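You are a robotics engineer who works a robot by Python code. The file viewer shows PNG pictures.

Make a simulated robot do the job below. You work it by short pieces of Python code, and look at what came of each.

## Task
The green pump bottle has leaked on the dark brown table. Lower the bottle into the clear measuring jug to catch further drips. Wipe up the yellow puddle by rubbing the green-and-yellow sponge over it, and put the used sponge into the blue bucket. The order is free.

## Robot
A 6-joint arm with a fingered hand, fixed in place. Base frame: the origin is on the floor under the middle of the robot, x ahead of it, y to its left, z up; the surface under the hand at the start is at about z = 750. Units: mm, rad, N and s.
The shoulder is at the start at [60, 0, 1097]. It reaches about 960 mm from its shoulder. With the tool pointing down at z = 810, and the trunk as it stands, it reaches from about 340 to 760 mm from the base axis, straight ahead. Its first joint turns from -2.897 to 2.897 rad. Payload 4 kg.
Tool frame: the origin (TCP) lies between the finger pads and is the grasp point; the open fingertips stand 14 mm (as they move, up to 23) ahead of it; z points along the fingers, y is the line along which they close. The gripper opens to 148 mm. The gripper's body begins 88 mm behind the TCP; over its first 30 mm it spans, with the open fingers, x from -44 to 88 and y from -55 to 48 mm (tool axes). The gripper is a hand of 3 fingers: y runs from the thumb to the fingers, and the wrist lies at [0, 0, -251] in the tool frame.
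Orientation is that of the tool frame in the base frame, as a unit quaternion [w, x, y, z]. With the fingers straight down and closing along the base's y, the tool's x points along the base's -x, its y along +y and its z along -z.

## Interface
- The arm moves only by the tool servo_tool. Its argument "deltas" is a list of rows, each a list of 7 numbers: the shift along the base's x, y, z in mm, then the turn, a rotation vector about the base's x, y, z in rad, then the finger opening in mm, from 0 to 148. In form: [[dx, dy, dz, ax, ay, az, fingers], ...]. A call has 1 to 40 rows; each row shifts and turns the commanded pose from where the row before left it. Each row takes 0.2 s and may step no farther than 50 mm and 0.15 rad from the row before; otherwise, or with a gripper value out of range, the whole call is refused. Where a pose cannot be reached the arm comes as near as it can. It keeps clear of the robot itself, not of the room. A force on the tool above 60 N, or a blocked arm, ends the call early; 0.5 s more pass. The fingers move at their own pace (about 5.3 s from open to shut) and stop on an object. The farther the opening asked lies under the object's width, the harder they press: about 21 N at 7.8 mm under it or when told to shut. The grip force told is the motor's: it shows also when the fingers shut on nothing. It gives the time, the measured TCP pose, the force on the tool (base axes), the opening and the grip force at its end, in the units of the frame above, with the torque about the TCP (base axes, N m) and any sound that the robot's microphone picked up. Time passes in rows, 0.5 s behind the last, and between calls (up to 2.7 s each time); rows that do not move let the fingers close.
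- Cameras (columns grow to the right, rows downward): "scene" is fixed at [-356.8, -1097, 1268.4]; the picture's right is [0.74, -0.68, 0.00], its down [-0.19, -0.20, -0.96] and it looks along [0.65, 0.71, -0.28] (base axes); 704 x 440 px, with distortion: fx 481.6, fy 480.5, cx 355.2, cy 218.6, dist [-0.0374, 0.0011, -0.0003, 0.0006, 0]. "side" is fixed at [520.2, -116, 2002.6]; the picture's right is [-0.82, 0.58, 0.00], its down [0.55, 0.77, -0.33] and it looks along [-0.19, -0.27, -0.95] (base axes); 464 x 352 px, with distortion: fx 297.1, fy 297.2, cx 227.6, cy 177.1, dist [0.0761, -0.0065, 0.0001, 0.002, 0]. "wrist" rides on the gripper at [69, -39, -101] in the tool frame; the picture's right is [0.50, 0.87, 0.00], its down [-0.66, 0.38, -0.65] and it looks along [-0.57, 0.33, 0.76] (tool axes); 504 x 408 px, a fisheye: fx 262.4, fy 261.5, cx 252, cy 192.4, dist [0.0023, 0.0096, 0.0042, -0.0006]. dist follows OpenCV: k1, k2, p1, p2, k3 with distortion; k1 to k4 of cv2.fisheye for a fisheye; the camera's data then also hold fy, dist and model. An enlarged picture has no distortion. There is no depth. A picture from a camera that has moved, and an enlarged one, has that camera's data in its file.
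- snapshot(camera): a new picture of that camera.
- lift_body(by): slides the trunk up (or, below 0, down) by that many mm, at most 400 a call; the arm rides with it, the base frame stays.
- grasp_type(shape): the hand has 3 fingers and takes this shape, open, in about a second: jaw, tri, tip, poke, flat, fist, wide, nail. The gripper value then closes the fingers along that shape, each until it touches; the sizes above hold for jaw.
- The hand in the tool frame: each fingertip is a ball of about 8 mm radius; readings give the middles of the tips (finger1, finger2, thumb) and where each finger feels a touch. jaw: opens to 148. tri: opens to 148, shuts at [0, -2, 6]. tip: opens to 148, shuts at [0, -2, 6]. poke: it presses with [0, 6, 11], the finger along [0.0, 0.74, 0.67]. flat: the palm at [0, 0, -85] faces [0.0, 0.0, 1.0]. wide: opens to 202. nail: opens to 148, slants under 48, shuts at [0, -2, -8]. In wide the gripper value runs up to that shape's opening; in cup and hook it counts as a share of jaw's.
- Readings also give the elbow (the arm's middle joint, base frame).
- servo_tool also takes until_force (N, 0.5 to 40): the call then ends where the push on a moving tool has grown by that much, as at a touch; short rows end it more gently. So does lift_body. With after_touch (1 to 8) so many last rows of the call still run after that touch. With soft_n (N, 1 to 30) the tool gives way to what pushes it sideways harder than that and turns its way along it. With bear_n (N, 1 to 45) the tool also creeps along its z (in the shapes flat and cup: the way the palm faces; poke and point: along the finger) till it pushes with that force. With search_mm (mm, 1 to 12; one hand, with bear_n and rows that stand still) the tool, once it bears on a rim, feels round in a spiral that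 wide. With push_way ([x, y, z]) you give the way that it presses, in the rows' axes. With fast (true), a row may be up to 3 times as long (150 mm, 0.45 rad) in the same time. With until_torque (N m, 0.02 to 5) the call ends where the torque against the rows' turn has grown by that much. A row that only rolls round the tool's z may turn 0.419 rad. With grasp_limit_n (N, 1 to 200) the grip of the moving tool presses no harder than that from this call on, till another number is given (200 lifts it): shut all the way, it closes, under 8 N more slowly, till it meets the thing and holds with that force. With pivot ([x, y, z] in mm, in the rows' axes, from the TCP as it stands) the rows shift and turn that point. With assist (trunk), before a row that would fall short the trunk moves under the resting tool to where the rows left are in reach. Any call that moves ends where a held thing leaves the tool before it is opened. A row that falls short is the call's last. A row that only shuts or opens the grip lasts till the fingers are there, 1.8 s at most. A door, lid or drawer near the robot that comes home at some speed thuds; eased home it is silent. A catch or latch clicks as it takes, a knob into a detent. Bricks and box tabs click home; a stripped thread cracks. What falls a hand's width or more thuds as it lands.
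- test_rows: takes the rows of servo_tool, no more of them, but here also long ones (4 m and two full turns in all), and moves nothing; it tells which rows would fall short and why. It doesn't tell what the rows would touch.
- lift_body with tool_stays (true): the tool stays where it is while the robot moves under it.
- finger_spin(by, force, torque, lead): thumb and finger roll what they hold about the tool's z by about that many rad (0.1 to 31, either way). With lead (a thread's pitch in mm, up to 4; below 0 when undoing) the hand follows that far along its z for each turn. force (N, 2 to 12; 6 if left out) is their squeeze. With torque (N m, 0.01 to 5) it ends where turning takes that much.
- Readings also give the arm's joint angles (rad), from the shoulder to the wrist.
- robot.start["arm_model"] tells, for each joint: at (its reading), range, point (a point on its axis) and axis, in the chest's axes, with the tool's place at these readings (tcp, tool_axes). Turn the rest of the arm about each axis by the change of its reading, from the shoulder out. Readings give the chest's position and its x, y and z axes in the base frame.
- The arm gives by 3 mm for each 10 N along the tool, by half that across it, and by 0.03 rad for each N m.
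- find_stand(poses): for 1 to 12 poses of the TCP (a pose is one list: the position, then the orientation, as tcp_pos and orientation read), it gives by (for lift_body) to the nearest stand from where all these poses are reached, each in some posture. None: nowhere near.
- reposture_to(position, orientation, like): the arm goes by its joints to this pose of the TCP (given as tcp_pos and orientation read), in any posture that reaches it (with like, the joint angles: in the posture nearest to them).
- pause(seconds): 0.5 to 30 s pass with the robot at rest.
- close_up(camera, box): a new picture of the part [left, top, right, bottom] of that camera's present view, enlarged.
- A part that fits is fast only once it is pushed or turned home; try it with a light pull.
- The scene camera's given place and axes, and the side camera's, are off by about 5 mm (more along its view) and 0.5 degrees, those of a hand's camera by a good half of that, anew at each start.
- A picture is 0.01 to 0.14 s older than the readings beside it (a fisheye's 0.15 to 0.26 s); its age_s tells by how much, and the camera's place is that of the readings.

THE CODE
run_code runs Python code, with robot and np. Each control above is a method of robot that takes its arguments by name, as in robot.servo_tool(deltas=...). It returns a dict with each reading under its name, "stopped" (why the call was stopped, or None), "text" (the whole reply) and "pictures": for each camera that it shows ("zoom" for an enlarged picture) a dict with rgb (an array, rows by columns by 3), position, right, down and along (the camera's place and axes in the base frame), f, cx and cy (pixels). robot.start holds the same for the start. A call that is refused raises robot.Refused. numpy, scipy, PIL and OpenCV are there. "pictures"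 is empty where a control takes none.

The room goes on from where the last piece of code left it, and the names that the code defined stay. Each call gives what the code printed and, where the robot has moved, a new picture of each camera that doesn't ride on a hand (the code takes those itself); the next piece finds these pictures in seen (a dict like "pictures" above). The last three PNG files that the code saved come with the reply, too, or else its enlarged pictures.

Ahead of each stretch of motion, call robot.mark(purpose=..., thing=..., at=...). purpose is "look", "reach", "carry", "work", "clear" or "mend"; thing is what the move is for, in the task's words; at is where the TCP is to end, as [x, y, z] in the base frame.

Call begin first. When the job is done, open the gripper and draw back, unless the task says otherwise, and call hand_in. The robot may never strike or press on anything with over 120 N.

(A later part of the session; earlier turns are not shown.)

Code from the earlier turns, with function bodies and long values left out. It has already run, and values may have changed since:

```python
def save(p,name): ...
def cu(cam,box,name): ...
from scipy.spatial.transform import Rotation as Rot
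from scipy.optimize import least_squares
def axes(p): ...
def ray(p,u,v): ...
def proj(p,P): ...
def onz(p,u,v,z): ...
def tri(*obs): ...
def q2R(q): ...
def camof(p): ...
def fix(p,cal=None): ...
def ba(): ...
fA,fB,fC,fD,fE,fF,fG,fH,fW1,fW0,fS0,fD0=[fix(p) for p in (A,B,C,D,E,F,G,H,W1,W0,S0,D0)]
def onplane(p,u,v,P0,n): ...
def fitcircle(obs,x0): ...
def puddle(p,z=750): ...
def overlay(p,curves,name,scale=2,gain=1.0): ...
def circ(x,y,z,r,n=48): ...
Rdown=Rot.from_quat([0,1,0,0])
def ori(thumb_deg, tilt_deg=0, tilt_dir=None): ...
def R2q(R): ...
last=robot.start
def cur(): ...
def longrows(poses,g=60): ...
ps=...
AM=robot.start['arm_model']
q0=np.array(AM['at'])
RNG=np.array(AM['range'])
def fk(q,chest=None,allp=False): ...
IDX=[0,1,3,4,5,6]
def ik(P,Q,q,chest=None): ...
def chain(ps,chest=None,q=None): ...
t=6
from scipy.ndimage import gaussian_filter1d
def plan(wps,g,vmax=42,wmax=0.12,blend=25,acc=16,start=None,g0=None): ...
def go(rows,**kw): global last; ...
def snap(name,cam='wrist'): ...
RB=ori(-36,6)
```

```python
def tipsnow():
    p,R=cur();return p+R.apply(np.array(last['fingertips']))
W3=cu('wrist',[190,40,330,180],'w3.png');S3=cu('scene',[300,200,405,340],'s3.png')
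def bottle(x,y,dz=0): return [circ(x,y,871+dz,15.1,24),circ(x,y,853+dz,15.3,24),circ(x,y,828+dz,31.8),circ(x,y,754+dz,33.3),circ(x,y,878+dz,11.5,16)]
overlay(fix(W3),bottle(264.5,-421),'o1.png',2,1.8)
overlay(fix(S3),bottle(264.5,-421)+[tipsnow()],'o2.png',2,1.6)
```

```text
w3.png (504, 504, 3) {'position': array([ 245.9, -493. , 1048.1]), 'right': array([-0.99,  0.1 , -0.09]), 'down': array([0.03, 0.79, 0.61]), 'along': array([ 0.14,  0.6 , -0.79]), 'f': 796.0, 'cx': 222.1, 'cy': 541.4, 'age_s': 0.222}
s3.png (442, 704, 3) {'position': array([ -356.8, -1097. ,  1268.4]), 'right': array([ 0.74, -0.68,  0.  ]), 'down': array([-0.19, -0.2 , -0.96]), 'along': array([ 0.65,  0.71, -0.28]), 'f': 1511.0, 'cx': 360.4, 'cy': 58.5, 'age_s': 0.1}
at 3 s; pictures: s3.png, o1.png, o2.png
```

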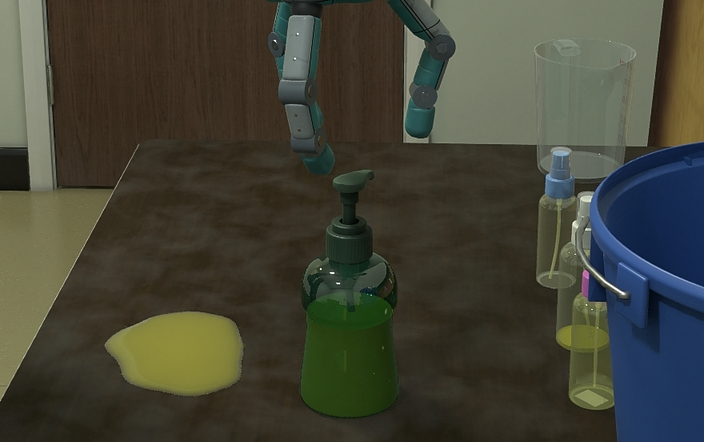

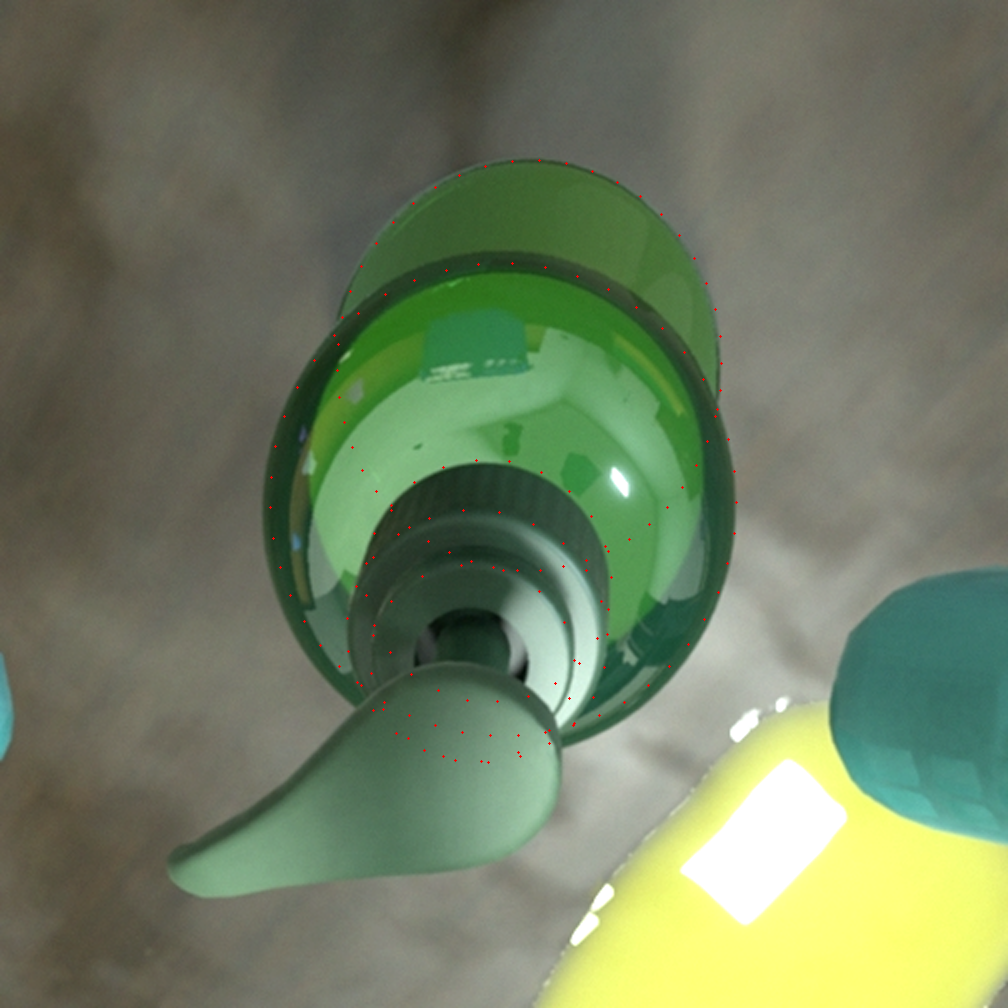

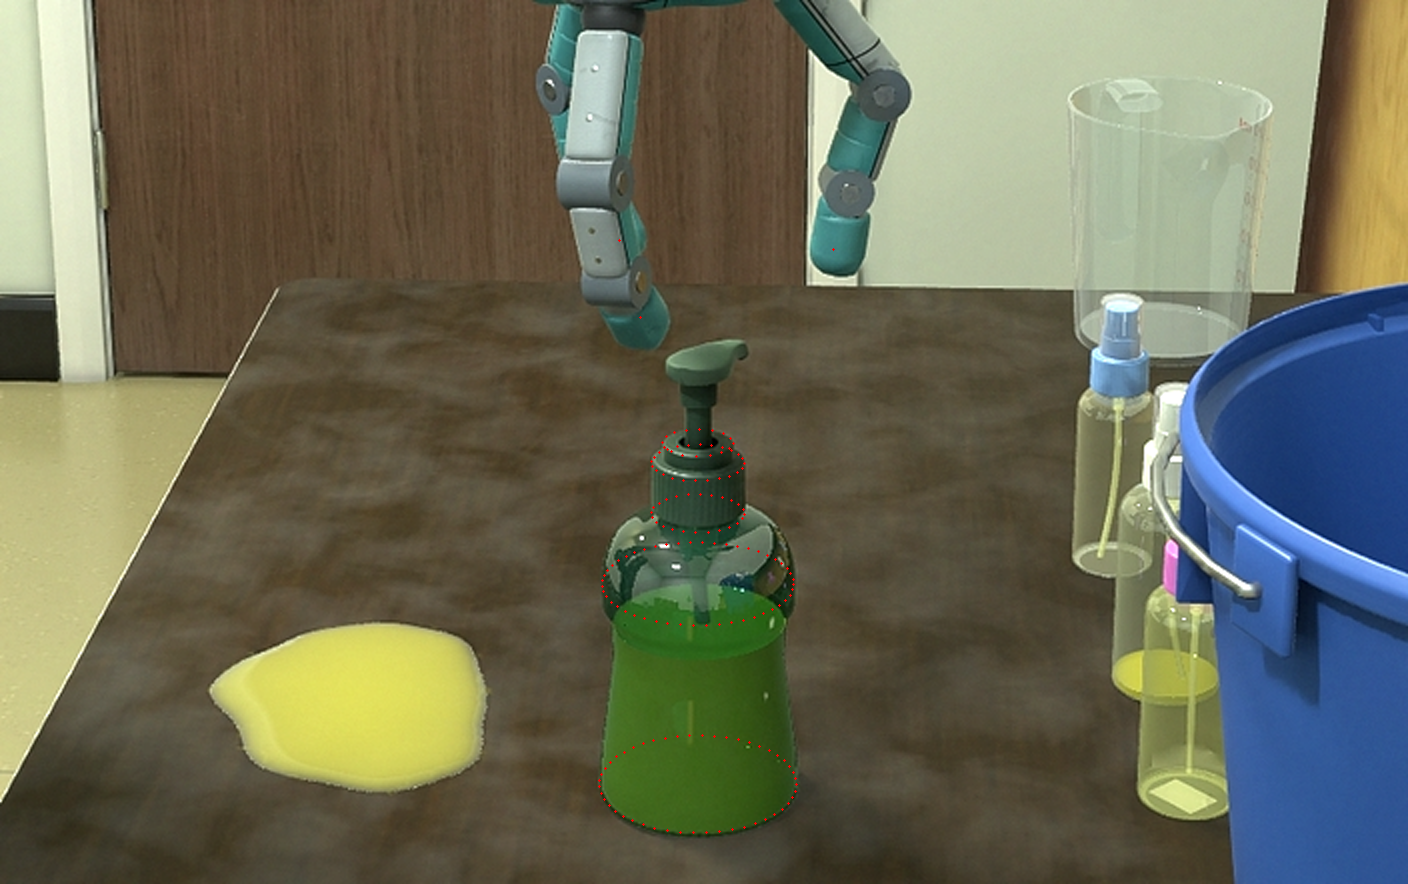

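```python
Z6=[0.]*6
rows=plan([([264.3,-420.7,867.3],RB)],48,vmax=25,acc=12)
go(rows)
if not last['stopped'] and np.linalg.norm(cur()[0]-[264.4,-420.6,867.5])<2.2:
    go([Z6+[36],Z6+[20],Z6+[20],Z6+[20]])
W4=snap('w4.png');S4=cu('scene',[300,220,405,340],'s4.png')
```

```text
clock: 5.7
tcp_pos: [266.8, -421.3, 870.0]
orientation: [0.023, -0.456, 0.888, -0.048]
force: [0.8, -0.1, -0.9]
torque: [0.03, 0.0, -0.01]
gripper_width: 48.7
finger_force: 0.1
shape: jaw
fingertips: [[27.9, 16.2, 6.0], [-27.8, 16.7, 6.4], [0.5, -32.1, 6.2]]
joint angles: [1.141, 0.667, 0.0, 2.014, 0.035, 0.431, 2.382]
elbow: [175.4, -249.2, 1380.2]
joints allow a turn about the tool's z of: [0.524, -5.411]
trunk travel left (down, up): [-528.0, 62.0]
chest position: [-0.4, -0.7, 1096.9]
chest axes: [[1.0, 0.0, 0.0001], [0.0, 1.0, 0.0006], [-0.0001, -0.0006, 1.0]]
s4.png (442, 704, 3) {'position': array([ -356.8, -1097. ,  1268.4]), 'right': array([ 0.74, -0.68,  0.  ]), 'down': array([-0.19, -0.2 , -0.96]), 'along': array([ 0.65,  0.71, -0.28]), 'f': 1762.6, 'cx': 361.8, 'cy': -5.3, 'age_s': 0.125}
at 6 s; pictures: scene, side, w4.png, s4.png
```

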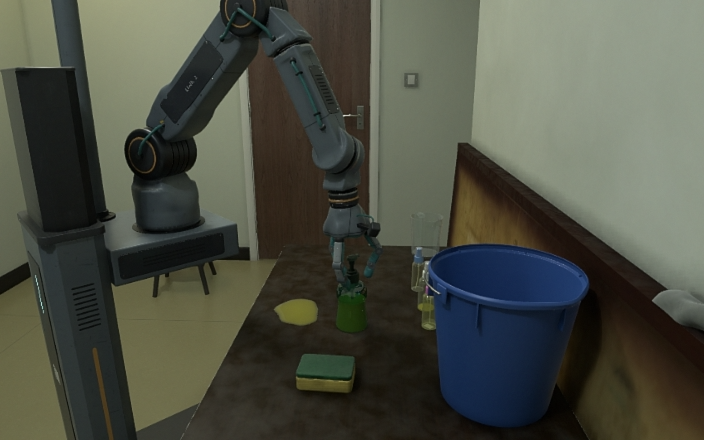

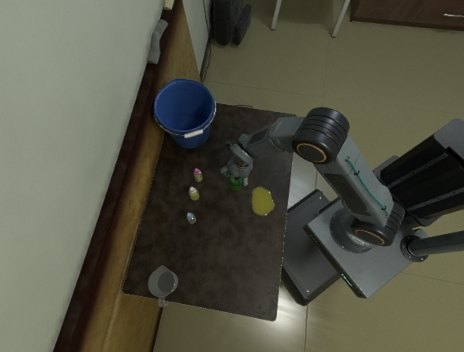

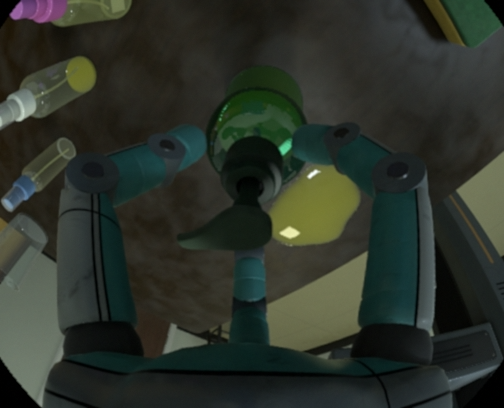

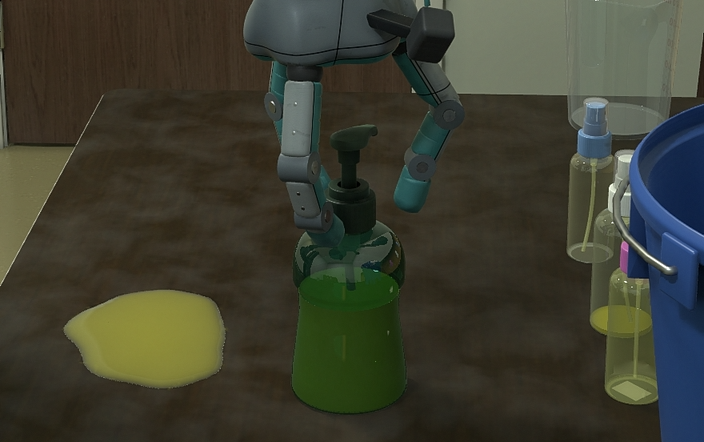

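```python
go([[-2.0,0.5,-2.2,0,0,0,44],Z6+[36],Z6+[20],Z6+[20]])
W4=snap('w4.png');S4=cu('scene',[300,220,405,340],'s4.png')
```

```text
clock: 7.2
tcp_pos: [263.7, -420.3, 866.3]
orientation: [0.023, -0.456, 0.888, -0.048]
force: [-0.3, -0.2, 0.6]
mean force: [-0.05, 0.4, 0.06]
torque: [-0.03, 0.04, 0.03]
gripper_width: 35.4
finger_force: 21.2
shape: jaw
fingertips: [[16.1, 10.1, 2.7], [-15.6, 10.1, 2.9], [0.0, -21.1, 4.3]]
touch: [[13.6, 6.5, 2.8], [-12.7, 5.7, 4.1], [1.1, -16.8, 3.0]]
joint angles: [1.148, 0.672, 0.0, 2.019, 0.044, 0.419, 2.375]
elbow: [174.1, -250.2, 1381.2]
joints allow a turn about the tool's z of: [0.524, -5.411]
trunk travel left (down, up): [-528.0, 62.0]
chest position: [-0.3, -0.8, 1096.9]
chest axes: [[1.0, 0.0, 0.0], [0.0, 1.0, 0.0006], [0.0, -0.0006, 1.0]]
s4.png (442, 704, 3) {'position': array([ -356.8, -1097. ,  1268.4]), 'right': array([ 0.74, -0.68,  0.  ]), 'down': array([-0.19, -0.2 , -0.96]), 'along': array([ 0.65,  0.71, -0.28]), 'f': 1762.6, 'cx': 361.8, 'cy': -5.3, 'age_s': 0.09}
at 7 s; pictures: scene, side, w4.png, s4.png
```

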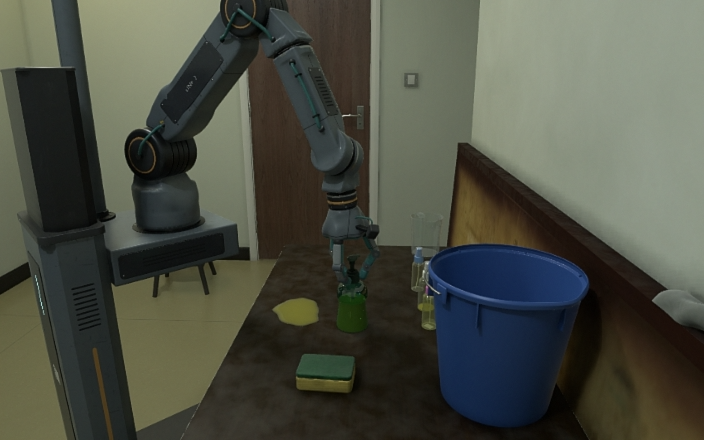

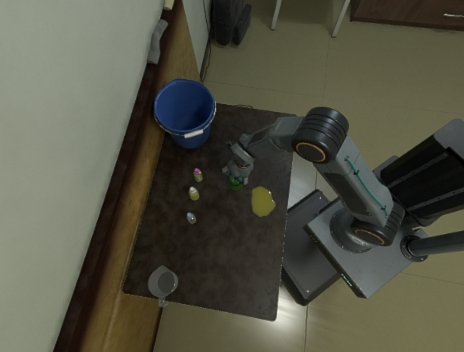

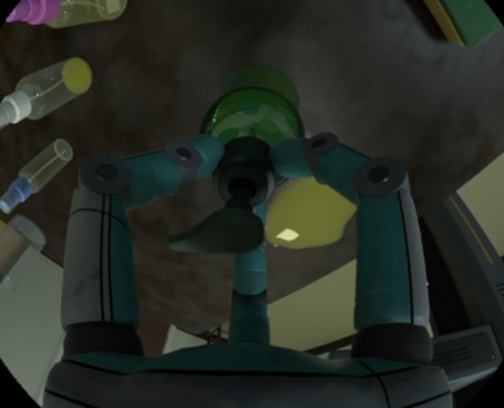

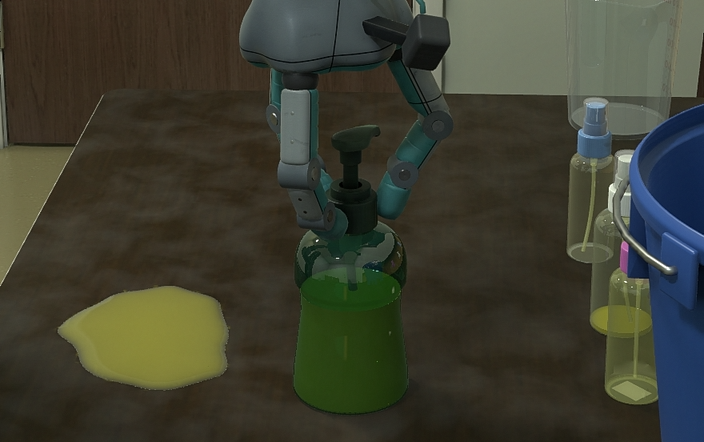

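```python
robot.mark(purpose='carry',thing='green pump bottle',at=[719.5,-248.5,871])
GP,GR=cur()
go(plan([([264,-420.3,925],RB),([310,-400,990],ori(-34,6))],20,vmax=35,acc=11,blend=18))
W5=snap('w5.png');S5=cu('scene',[290,150,450,345],'s5.png')
```

```text
clock: 9.3
tcp_pos: [310.7, -400.2, 990.5]
orientation: [0.028, -0.466, 0.883, -0.044]
force: [-1.2, -0.8, -2.1]
torque: [-0.02, 0.01, 0.0]
gripper_width: 35.0
finger_force: 20.3
shape: jaw
fingertips: [[17.1, 9.2, 2.1], [-15.6, 10.1, 2.9], [0.0, -21.1, 4.3]]
touch: [[12.7, 5.6, 3.5], [-11.3, 6.3, 4.4], [0.3, -18.1, 4.4]]
joint angles: [1.037, 0.443, 0.0, 1.916, -0.133, 0.806, 2.438]
elbow: [163.9, -175.7, 1434.3]
joints allow a turn about the tool's z of: [0.524, -5.411]
trunk travel left (down, up): [-528.0, 62.0]
chest position: [-0.3, -0.6, 1096.9]
chest axes: [[1.0, 0.0, 0.0], [0.0, 1.0, 0.0005], [0.0, -0.0005, 1.0]]
s5.png (442, 704, 3) {'position': array([ -356.8, -1097. ,  1268.4]), 'right': array([ 0.74, -0.68,  0.  ]), 'down': array([-0.19, -0.2 , -0.96]), 'along': array([ 0.65,  0.71, -0.28]), 'f': 1084.4, 'cx': 318.5, 'cy': 155.0, 'age_s': 0.071}
at 9 s; pictures: scene, side, w5.png, s5.png
```

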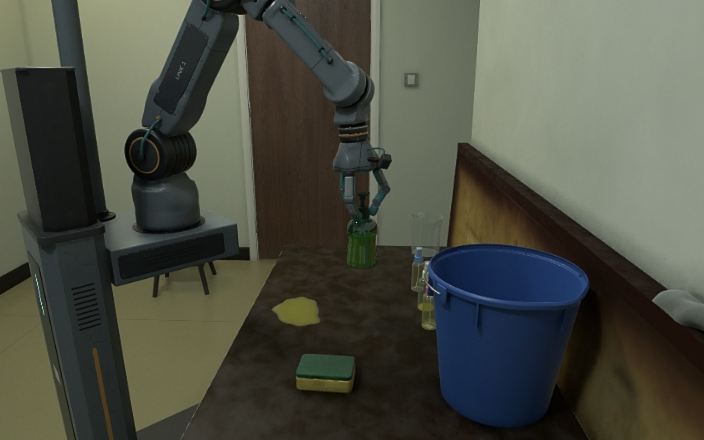

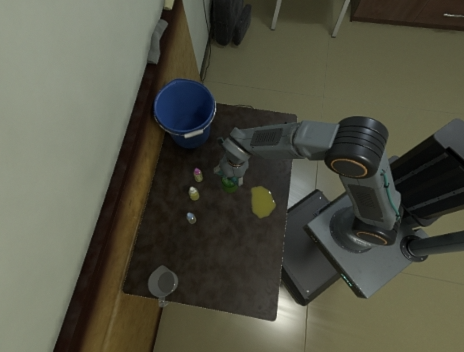

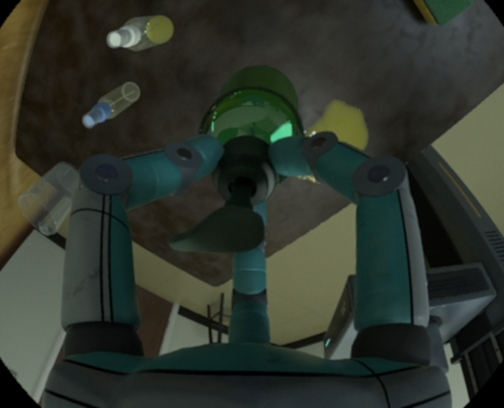

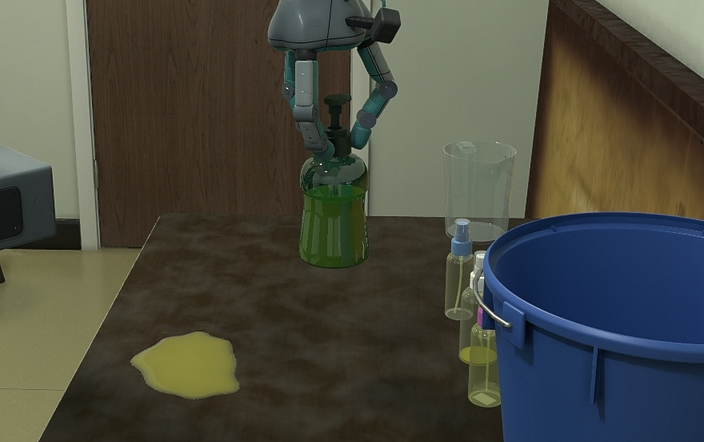

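```python
RJ=ori(-21,6)
rows=plan([([420,-360,1002],ori(-30,6)),([718,-248,1001],RJ)],20,vmax=42,acc=11,blend=25)
print(robot.test_rows(deltas=rows)['text'])
go(rows)
W6=snap('w6.png');W7=cu('wrist',[180,20,340,180],'w7.png');S6=cu('scene',[390,150,470,260],'s6.png')
```

```text
every row is in reach
fingertips at the last pose, as now bent (base frame): [[702.0, -260.0, 997.0], [714.0, -229.0, 996.0], [738.0, -255.0, 999.0]]
clock: 12.9
tcp_pos: [718.7, -246.6, 1000.1]
orientation: [0.028, -0.567, 0.822, -0.043]
force: [0.1, -0.3, -2.6]
torque: [0.01, 0.02, -0.03]
gripper_width: 35.0
finger_force: 21.1
shape: jaw
fingertips: [[17.0, 9.3, 3.4], [-16.6, 8.6, 3.3], [0.0, -21.1, 4.3]]
touch: [[13.1, 6.1, 3.5], [-12.9, 5.2, 5.0], [1.1, -18.0, 4.2]]
joint angles: [0.358, 1.072, 0.0, 0.623, -0.482, 1.602, 2.674]
elbow: [402.0, -129.2, 1250.6]
joints allow a turn about the tool's z of: [0.349, -5.585]
trunk travel left (down, up): [-528.0, 62.0]
chest position: [0.5, -0.5, 1096.2]
chest axes: [[1.0, 0.0, -0.0011], [0.0, 1.0, 0.0002], [0.0011, -0.0002, 1.0]]
w7.png (504, 504, 3) {'position': array([ 722.8, -320.5, 1105.4]), 'right': array([-0.98, -0.16, -0.09]), 'down': array([-0.18,  0.77,  0.61]), 'along': array([-0.03,  0.61, -0.79]), 'f': 662.9, 'cx': 225.3, 'cy': 535.1, 'age_s': 0.239}
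s6.png (442, 704, 3) {'position': array([ -356.8, -1097. ,  1268.4]), 'right': array([ 0.74, -0.68,  0.  ]), 'down': array([-0.19, -0.2 , -0.96]), 'along': array([ 0.65,  0.71, -0.28]), 'f': 1923.5, 'cx': 52.7, 'cy': 275.3, 'age_s': 0.117}
at 13 s; pictures: scene, side, w6.png, w7.png, s6.png
```

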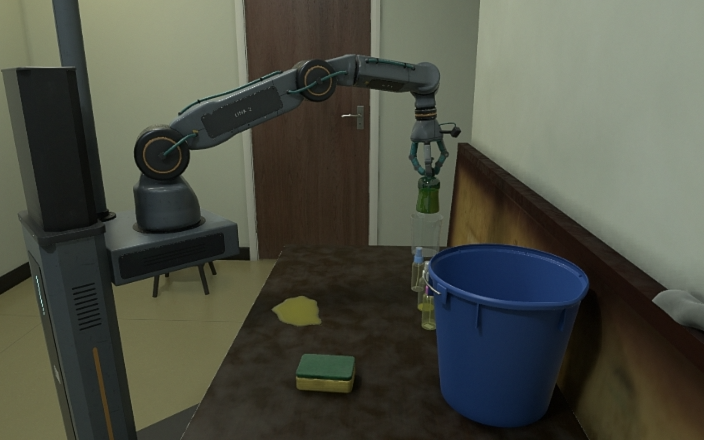

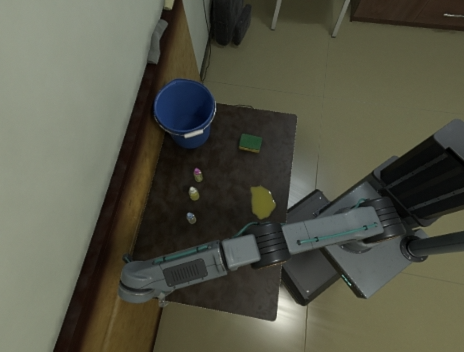

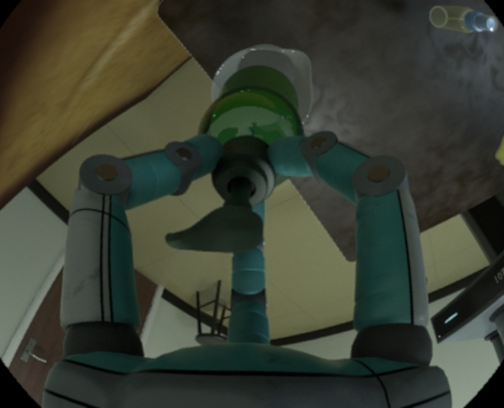

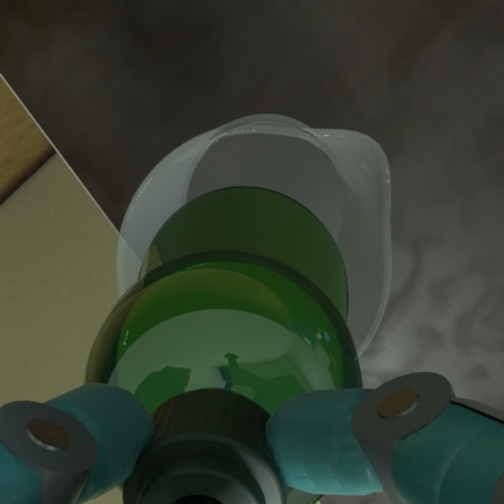

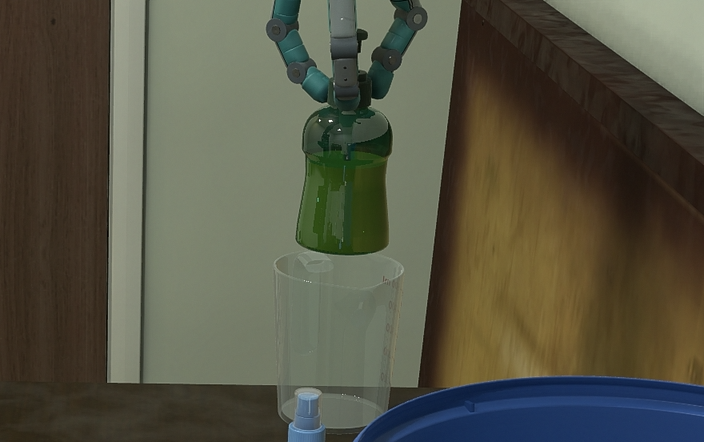

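```python
fW7,fS6=fix(W7),fix(S6)
jr=fitcircle([(fD,[(216,90),(477,98),(340,57),(260,62),(430,68),(250,113)]),(fW7,[(116,260),(125,215),(160,162),(200,136),(391,260),(380,320),(360,356)])],[720,-247,865,47]);print('rim',jr)
bb=fitcircle([(fS6,[(296,239),(389,243),(342,255),(315,251),(372,253)]),(fW7,[(243,186),(200,195),(160,230),(300,203),(335,245),(349,295)])],[720,-247,886,33.3]);print('base',bb)
jb=fitcircle([(fD,[(231,378),(340,345),(400,356),(340,415)]),(fW7,[(187,197),(200,157),(265,120),(320,145),(344,205)])],[720,-247,755,38]);print('floor',jb)
cs=[circ(*jr[0]),circ(*bb[0]),circ(*jb[0])]
overlay(fW7,cs,'o1.png',2,1.8);overlay(fS6,cs+bottle(720,-247,133.8),'o2.png',2,1.5)
```

```text
rim (array([ 721.37, -246.95,  866.6 ,   47.6 ]), np.float64(1.7815360307349906))
base (array([ 723.02, -246.37,  884.53,   33.69]), np.float64(2.6975666336966553))
floor (array([ 721.83, -246.79,  754.13,   37.8 ]), np.float64(1.2232409638893211))
at 13 s; pictures: o1.png, o2.png
```

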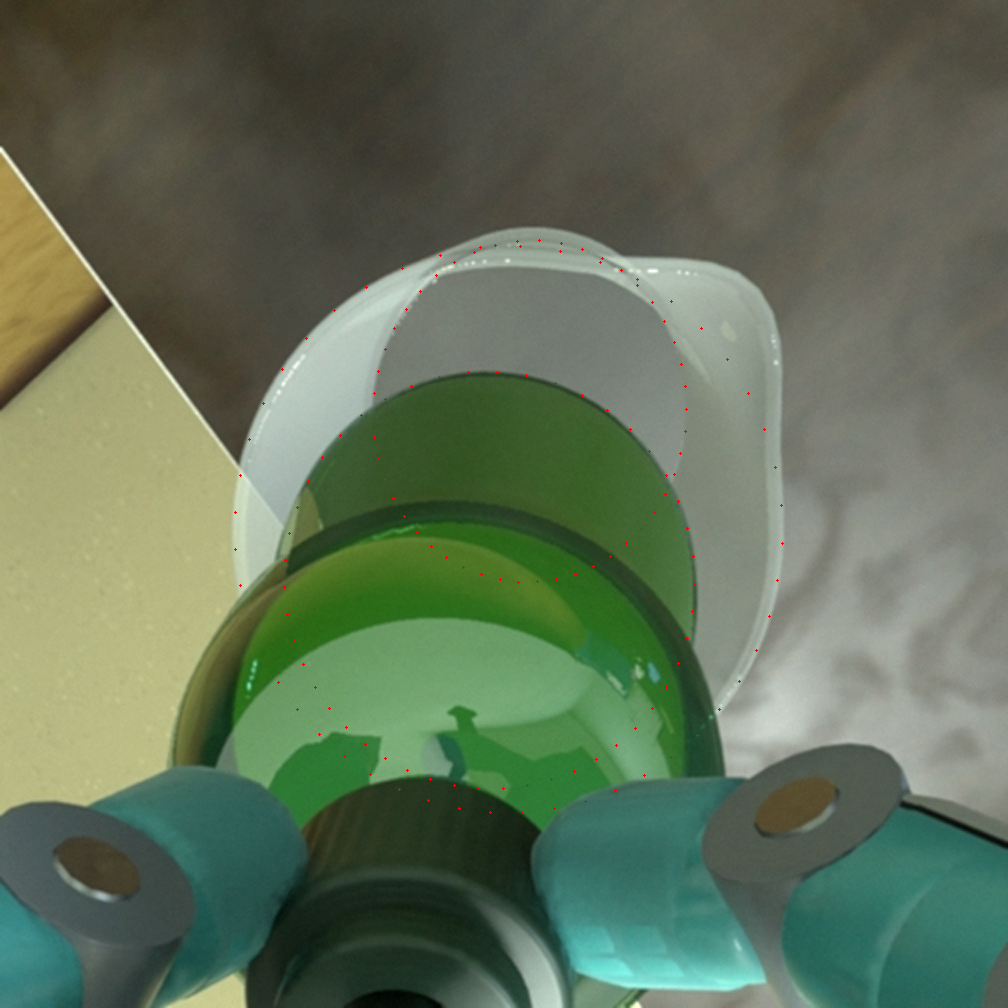

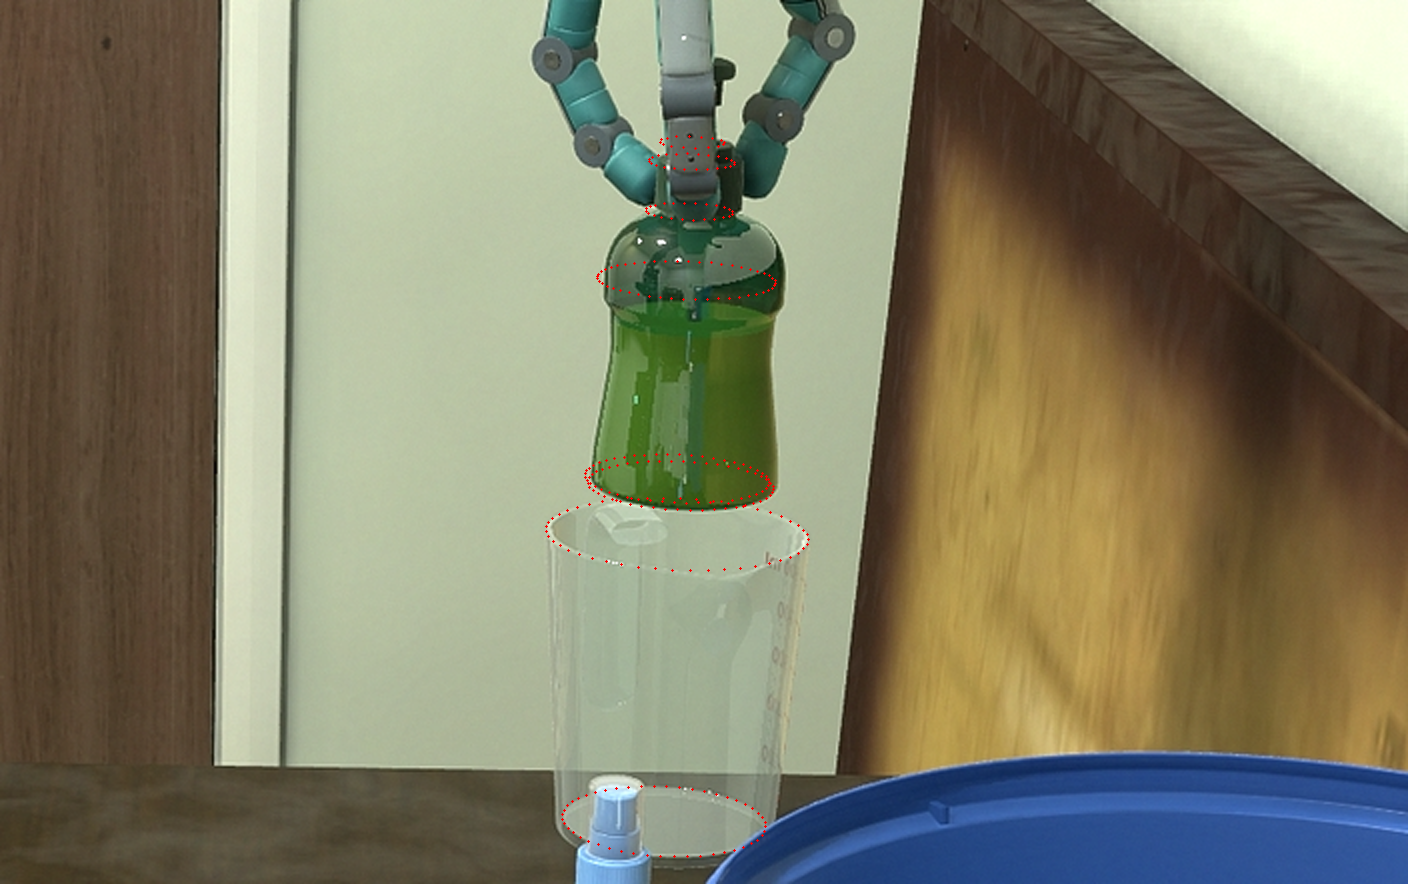

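```python
p,R=cur()
go(plan([(p+[-1.7,-0.3,-50],R),(p+[-1.7,-0.3,-108],R)],20,vmax=24,acc=9,blend=10))
if not last['stopped'] and last['force'][2]<-1:
    go([[0,0,-3.5,0,0,0,20]]*9,until_force=3)
W6=snap('w6.png');S6=cu('scene',[395,175,465,260],'s6.png')
```

```text
clock: 15.8
tcp_pos: [716.6, -247.0, 892.8]
orientation: [0.028, -0.567, 0.822, -0.043]
force: [-0.6, 0.4, -1.5]
torque: [0.02, 0.03, 0.03]
gripper_width: 34.0
finger_force: 21.1
shape: jaw
fingertips: [[16.0, 10.0, 3.1], [-18.5, 6.9, 4.0], [-1.0, -22.9, 4.0]]
touch: [[11.3, 7.1, 2.2], [-14.1, 4.2, 4.1], [1.5, -18.6, 4.2]]
joint angles: [0.361, 1.138, 0.0, 0.824, -0.356, 1.265, 2.796]
elbow: [408.3, -130.6, 1228.0]
joints allow a turn about the tool's z of: [0.175, -5.76]
trunk travel left (down, up): [-528.0, 62.0]
chest position: [0.5, -0.5, 1096.2]
chest axes: [[1.0, 0.0, -0.0011], [0.0, 1.0, 0.0002], [0.0011, -0.0002, 1.0]]
clock: 18.1
tcp_pos: [715.5, -248.0, 870.3]
orientation: [0.028, -0.567, 0.822, -0.043]
force: [0.0, 0.0, -1.5]
torque: [0.02, 0.03, 0.01]
gripper_width: 34.6
finger_force: 21.7
shape: jaw
fingertips: [[17.2, 8.6, 4.1], [-15.5, 7.8, 3.8], [-1.0, -22.9, 4.0]]
touch: [[12.7, 4.9, 4.4], [-13.3, 4.6, 3.7], [0.9, -17.6, 4.9]]
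joint angles: [0.36, 1.166, 0.0, 0.836, -0.34, 1.218, 2.812]
elbow: [410.9, -132.3, 1218.2]
joints allow a turn about the tool's z of: [0.175, -5.76]
trunk travel left (down, up): [-528.0, 62.0]
chest position: [0.4, -0.5, 1096.1]
chest axes: [[1.0, 0.0, -0.001], [0.0, 1.0, 0.0002], [0.001, -0.0002, 1.0]]
stopped in row 9: the force on the tool changed by as much as was asked; the commanded pose now lies on the row's line, as far along as the tool got
s6.png (442, 704, 3) {'position': array([ -356.8, -1097. ,  1268.4]), 'right': array([ 0.74, -0.68,  0.  ]), 'down': array([-0.19, -0.2 , -0.96]), 'along': array([ 0.65,  0.71, -0.28]), 'f': 2490.8, 'cx': -35.4, 'cy': 226.3, 'age_s': 0.065}
at 18 s; pictures: scene, side, w6.png, s6.png
```

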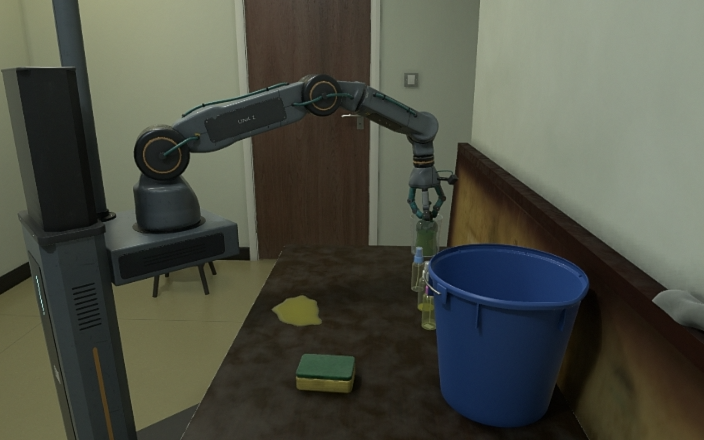

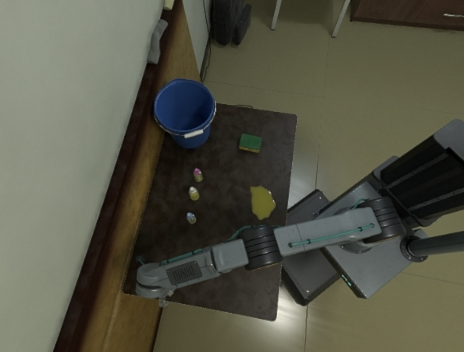

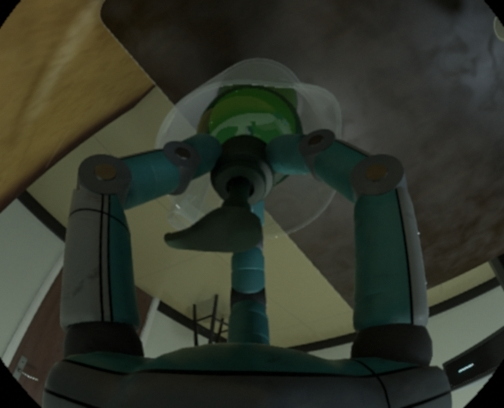

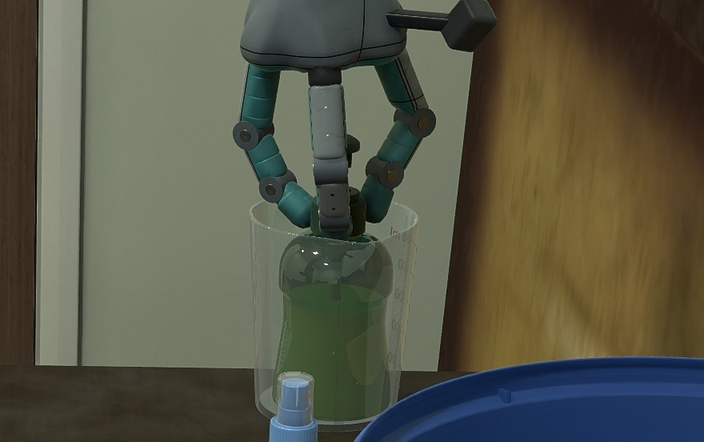

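```python
robot.mark(purpose='clear',thing='green pump bottle',at=[716,-248,950])
p,R=cur()
go([[0.5,0.3,-0.5,0,0,0,45],Z6+[45],Z6+[45]])
if last['gripper_width']>41 and last['finger_force']<2:
    p,R=cur()
    go(plan([([717,-247.5,950],R)],lambda P:45 if P[2]<905 else 60,vmax=30,acc=12))
S6=cu('scene',[395,175,465,260],'s6.png');W6=snap('w6.png')
```

```text
clock: 19.6
tcp_pos: [715.7, -247.5, 870.1]
orientation: [0.028, -0.567, 0.822, -0.044]
force: [-0.6, -0.3, -0.7]
mean force: [0.26, -0.03, -0.15]
torque: [-0.02, -0.01, 0.03]
gripper_width: 45.5
finger_force: 0.0
shape: jaw
fingertips: [[26.6, 14.9, 5.6], [-25.7, 15.6, 5.8], [-0.5, -30.3, 4.6]]
joint angles: [0.36, 1.164, 0.0, 0.838, -0.339, 1.215, 2.815]
elbow: [410.9, -132.3, 1218.2]
joints allow a turn about the tool's z of: [0.175, -5.76]
trunk travel left (down, up): [-528.0, 62.0]
chest position: [0.4, -0.5, 1096.2]
chest axes: [[1.0, 0.0, -0.001], [0.0, 1.0, 0.0002], [0.001, -0.0002, 1.0]]
clock: 21.4
tcp_pos: [716.5, -246.5, 950.9]
orientation: [0.028, -0.567, 0.822, -0.044]
force: [0.5, 0.1, 0.5]
torque: [0.03, -0.04, -0.02]
gripper_width: 60.3
finger_force: 0.0
shape: jaw
fingertips: [[32.9, 18.9, 6.0], [-33.1, 19.4, 7.0], [0.3, -37.9, 4.8]]
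joint angles: [0.36, 1.084, 0.0, 0.757, -0.408, 1.414, 2.745]
elbow: [401.1, -128.0, 1246.9]
joints allow a turn about the tool's z of: [0.175, -5.76]
trunk travel left (down, up): [-528.0, 62.0]
chest position: [0.3, -0.5, 1096.2]
chest axes: [[1.0, 0.0, -0.0009], [0.0, 1.0, 0.0001], [0.0009, -0.0001, 1.0]]
s6.png (442, 704, 3) {'position': array([ -356.8, -1097. ,  1268.4]), 'right': array([ 0.74, -0.68,  0.  ]), 'down': array([-0.19, -0.2 , -0.96]), 'along': array([ 0.65,  0.71, -0.28]), 'f': 2490.8, 'cx': -35.4, 'cy': 226.3, 'age_s': 0.075}
at 21 s; pictures: scene, side, s6.png, w6.png
```

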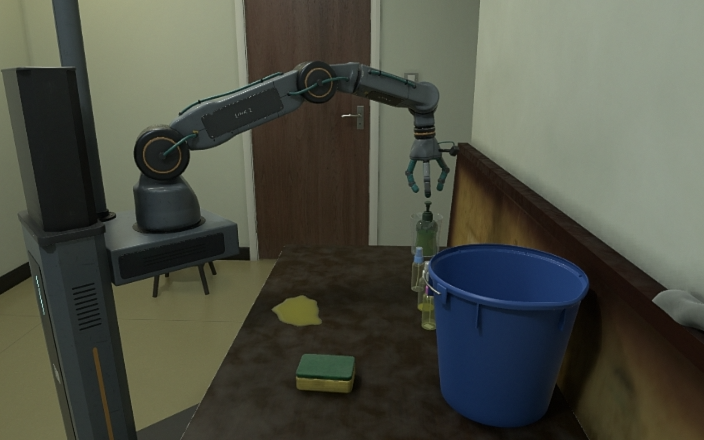

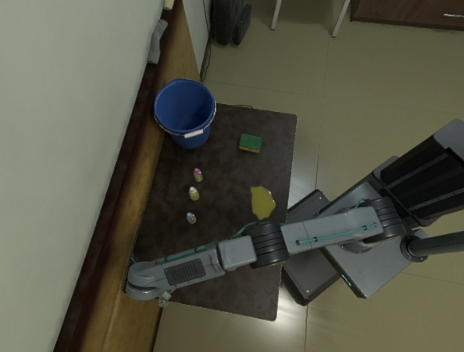

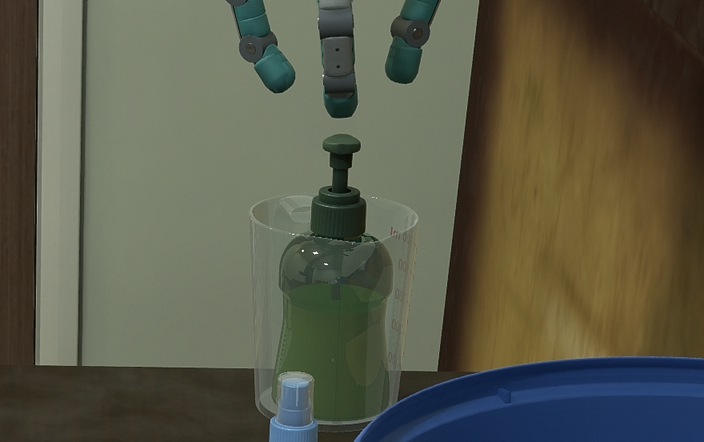

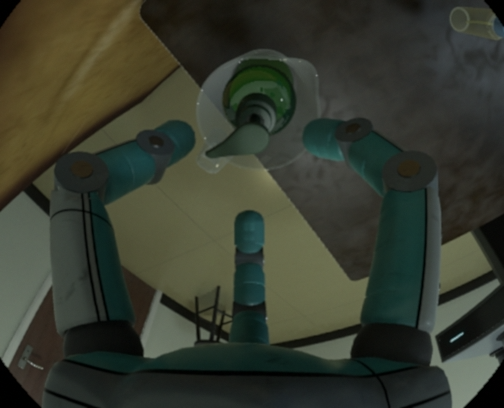

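```python
RS=ori(-48.6)
robot.mark(purpose='reach',thing='green-and-yellow sponge',at=[106.4,-542.2,772])
rows=plan([([330,-420,945],ori(-39,2)),([106.4,-542.2,835],RS)],110,vmax=46,acc=15,blend=50)
print(robot.test_rows(deltas=rows)['text'])
go(rows)
W8=snap('w8.png')
SP=np.array([[93.82,-479.12,781],[157.01,-549.75,781],[107.32,-593.03,781],[45.91,-522.45,781]])
def poly(c,n=12): return np.concatenate([np.linspace(c[i],c[(i+1)%len(c)],n,endpoint=False) for i in range(len(c))])
W9=cu('wrist',[140,40,370,230],'w9.png')
overlay(fix(W9),[poly(SP)],'o1.png',2,1.5)
B2=cu('side',[232,175,294,230],'b2.png')
```

```text
every row is in reach
fingertips at the last pose, as now bent (base frame): [[70.0, -551.0, 828.0], [120.0, -507.0, 828.0], [133.0, -572.0, 828.0]]
clock: 26.4
tcp_pos: [107.8, -544.3, 833.5]
orientation: [0.002, -0.354, 0.935, 0.0]
force: [0.2, -0.2, 0.3]
torque: [-0.01, 0.02, 0.0]
gripper_width: 107.7
finger_force: 0.0
shape: jaw
fingertips: [[54.6, 32.2, 6.0], [-53.6, 31.3, 6.2], [-1.0, -62.6, 6.2]]
joint angles: [1.484, 0.895, 0.0, 1.606, -0.188, 0.745, 2.309]
elbow: [89.2, -329.4, 1310.8]
joints allow a turn about the tool's z of: [0.698, -5.236]
trunk travel left (down, up): [-528.0, 62.0]
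chest position: [0.5, -1.6, 1096.3]
chest axes: [[1.0, 0.0, 0.0004], [0.0, 1.0, 0.0009], [-0.0004, -0.0009, 1.0]]
w9.png (504, 504, 3) {'position': array([  83. , -619.3,  935.4]), 'right': array([-0.95,  0.32, -0.  ]), 'down': array([0.24, 0.72, 0.65]), 'along': array([ 0.21,  0.62, -0.76]), 'f': 472.2, 'cx': 244.2, 'cy': 383.3, 'age_s': 0.225}
b2.png (354, 464, 3) {'position': array([ 520.2, -116. , 2002.6]), 'right': array([-0.82,  0.58,  0.  ]), 'down': array([ 0.55,  0.77, -0.33]), 'along': array([-0.19, -0.27, -0.95]), 'f': 1918.8, 'cx': 4.7, 'cy': 13.7, 'age_s': 0.072}
at 26 s; pictures: scene, side, w9.png, o1.png, b2.png
```

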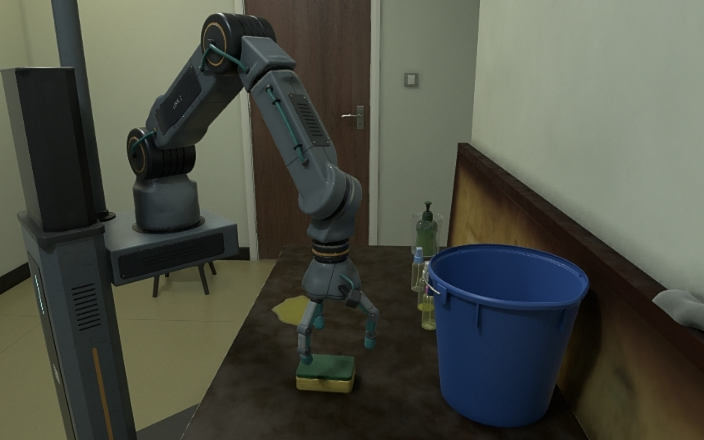

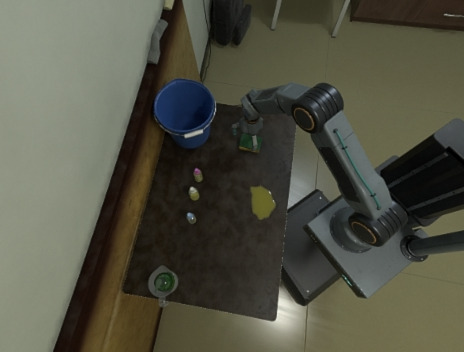

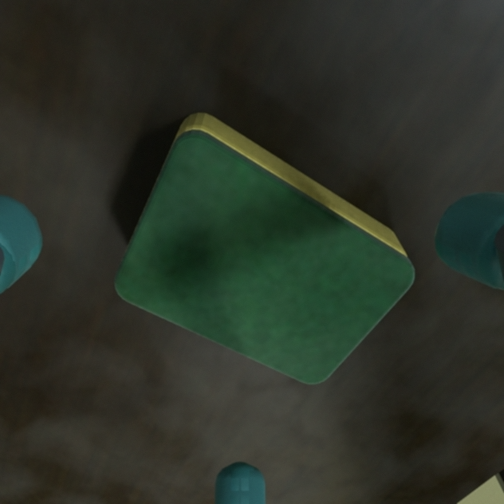

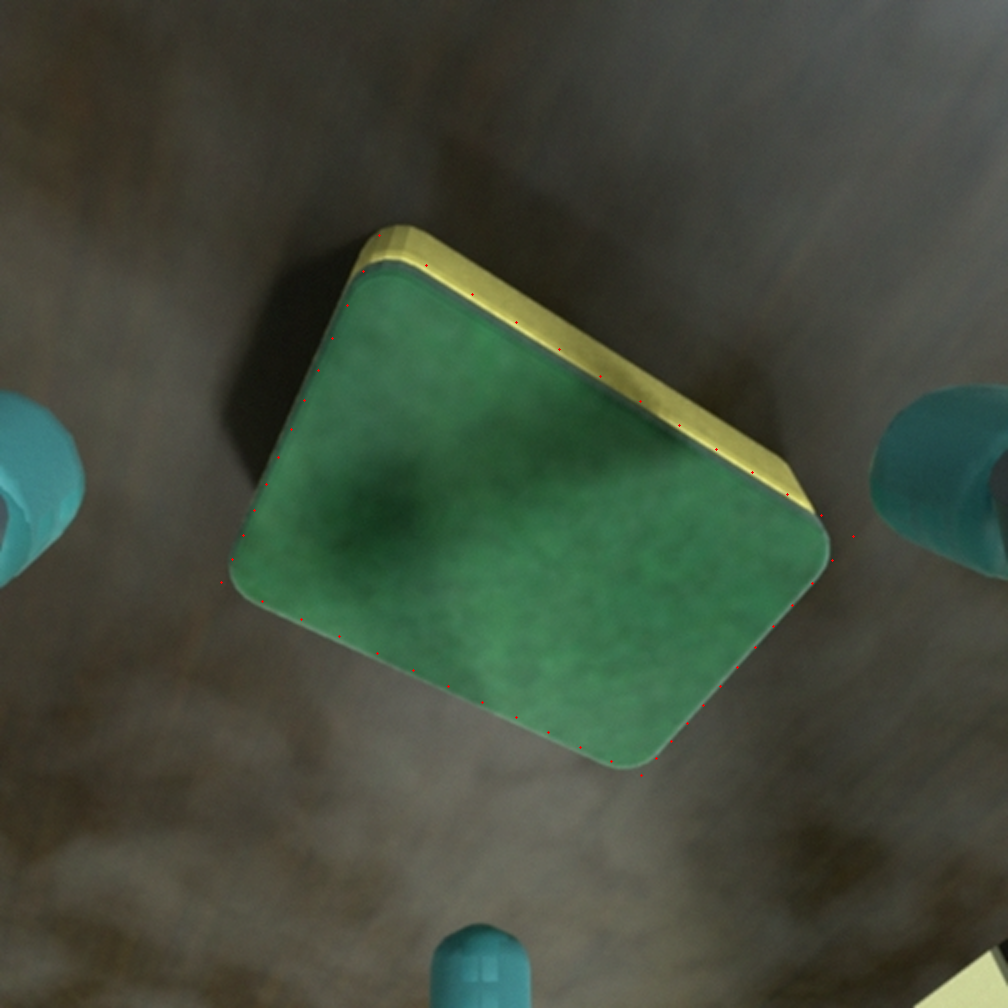

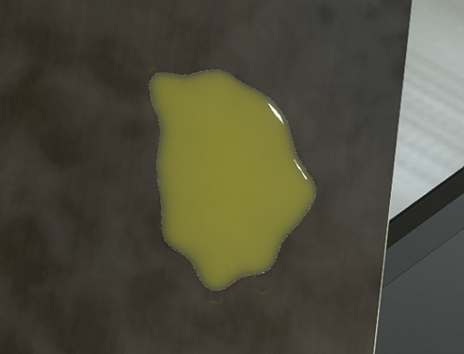

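```python
go(plan([([107.6,-542.6,772.3],RS)],98,vmax=24,acc=11))
if not last['stopped'] and abs(last['force'][2])<2:
    go([Z6+[80],Z6+[62],Z6+[62],Z6+[62]])
W8=snap('w8.png');S8=cu('scene',[270,300,390,410],'s8.png')
```

```text
clock: 27.8
tcp_pos: [108.1, -541.1, 773.0]
orientation: [-0.001, -0.353, 0.935, -0.001]
force: [-0.2, 0.4, -1.2]
torque: [0.0, -0.01, -0.01]
gripper_width: 97.4
finger_force: 0.1
shape: jaw
fingertips: [[48.7, 28.4, 6.3], [-48.9, 28.6, 6.2], [-0.4, -57.2, 5.8]]
joint angles: [1.48, 1.007, 0.0, 1.604, -0.162, 0.611, 2.358]
elbow: [96.7, -352.8, 1276.2]
joints allow a turn about the tool's z of: [0.524, -5.236]
trunk travel left (down, up): [-528.0, 62.0]
chest position: [0.4, -1.7, 1096.3]
chest axes: [[1.0, 0.0, 0.0004], [0.0, 1.0, 0.001], [-0.0004, -0.001, 1.0]]
clock: 30.5
tcp_pos: [108.0, -541.1, 772.9]
orientation: [-0.002, -0.353, 0.935, -0.002]
force: [0.5, 0.2, -0.3]
mean force: [-0.12, 0.01, 0.03]
torque: [0.02, 0.01, 0.01]
gripper_width: 51.8
finger_force: 0.9
shape: jaw
fingertips: [[30.2, 17.2, 5.8], [-30.0, 16.8, 6.5], [1.8, -33.2, 5.9]]
joint angles: [1.48, 1.007, 0.0, 1.606, -0.162, 0.607, 2.358]
elbow: [96.7, -352.8, 1276.2]
joints allow a turn about the tool's z of: [0.524, -5.236]
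trunk travel left (down, up): [-528.0, 62.0]
chest position: [0.4, -1.6, 1096.3]
chest axes: [[1.0, 0.0, 0.0004], [0.0, 1.0, 0.0009], [-0.0004, -0.0009, 1.0]]
s8.png (442, 704, 3) {'position': array([ -356.8, -1097. ,  1268.4]), 'right': array([ 0.74, -0.68,  0.  ]), 'down': array([-0.19, -0.2 , -0.96]), 'along': array([ 0.65,  0.71, -0.28]), 'f': 1904.8, 'cx': 452.6, 'cy': -323.3, 'age_s': 0.116}
at 30 s; pictures: scene, side, w8.png, s8.png
```

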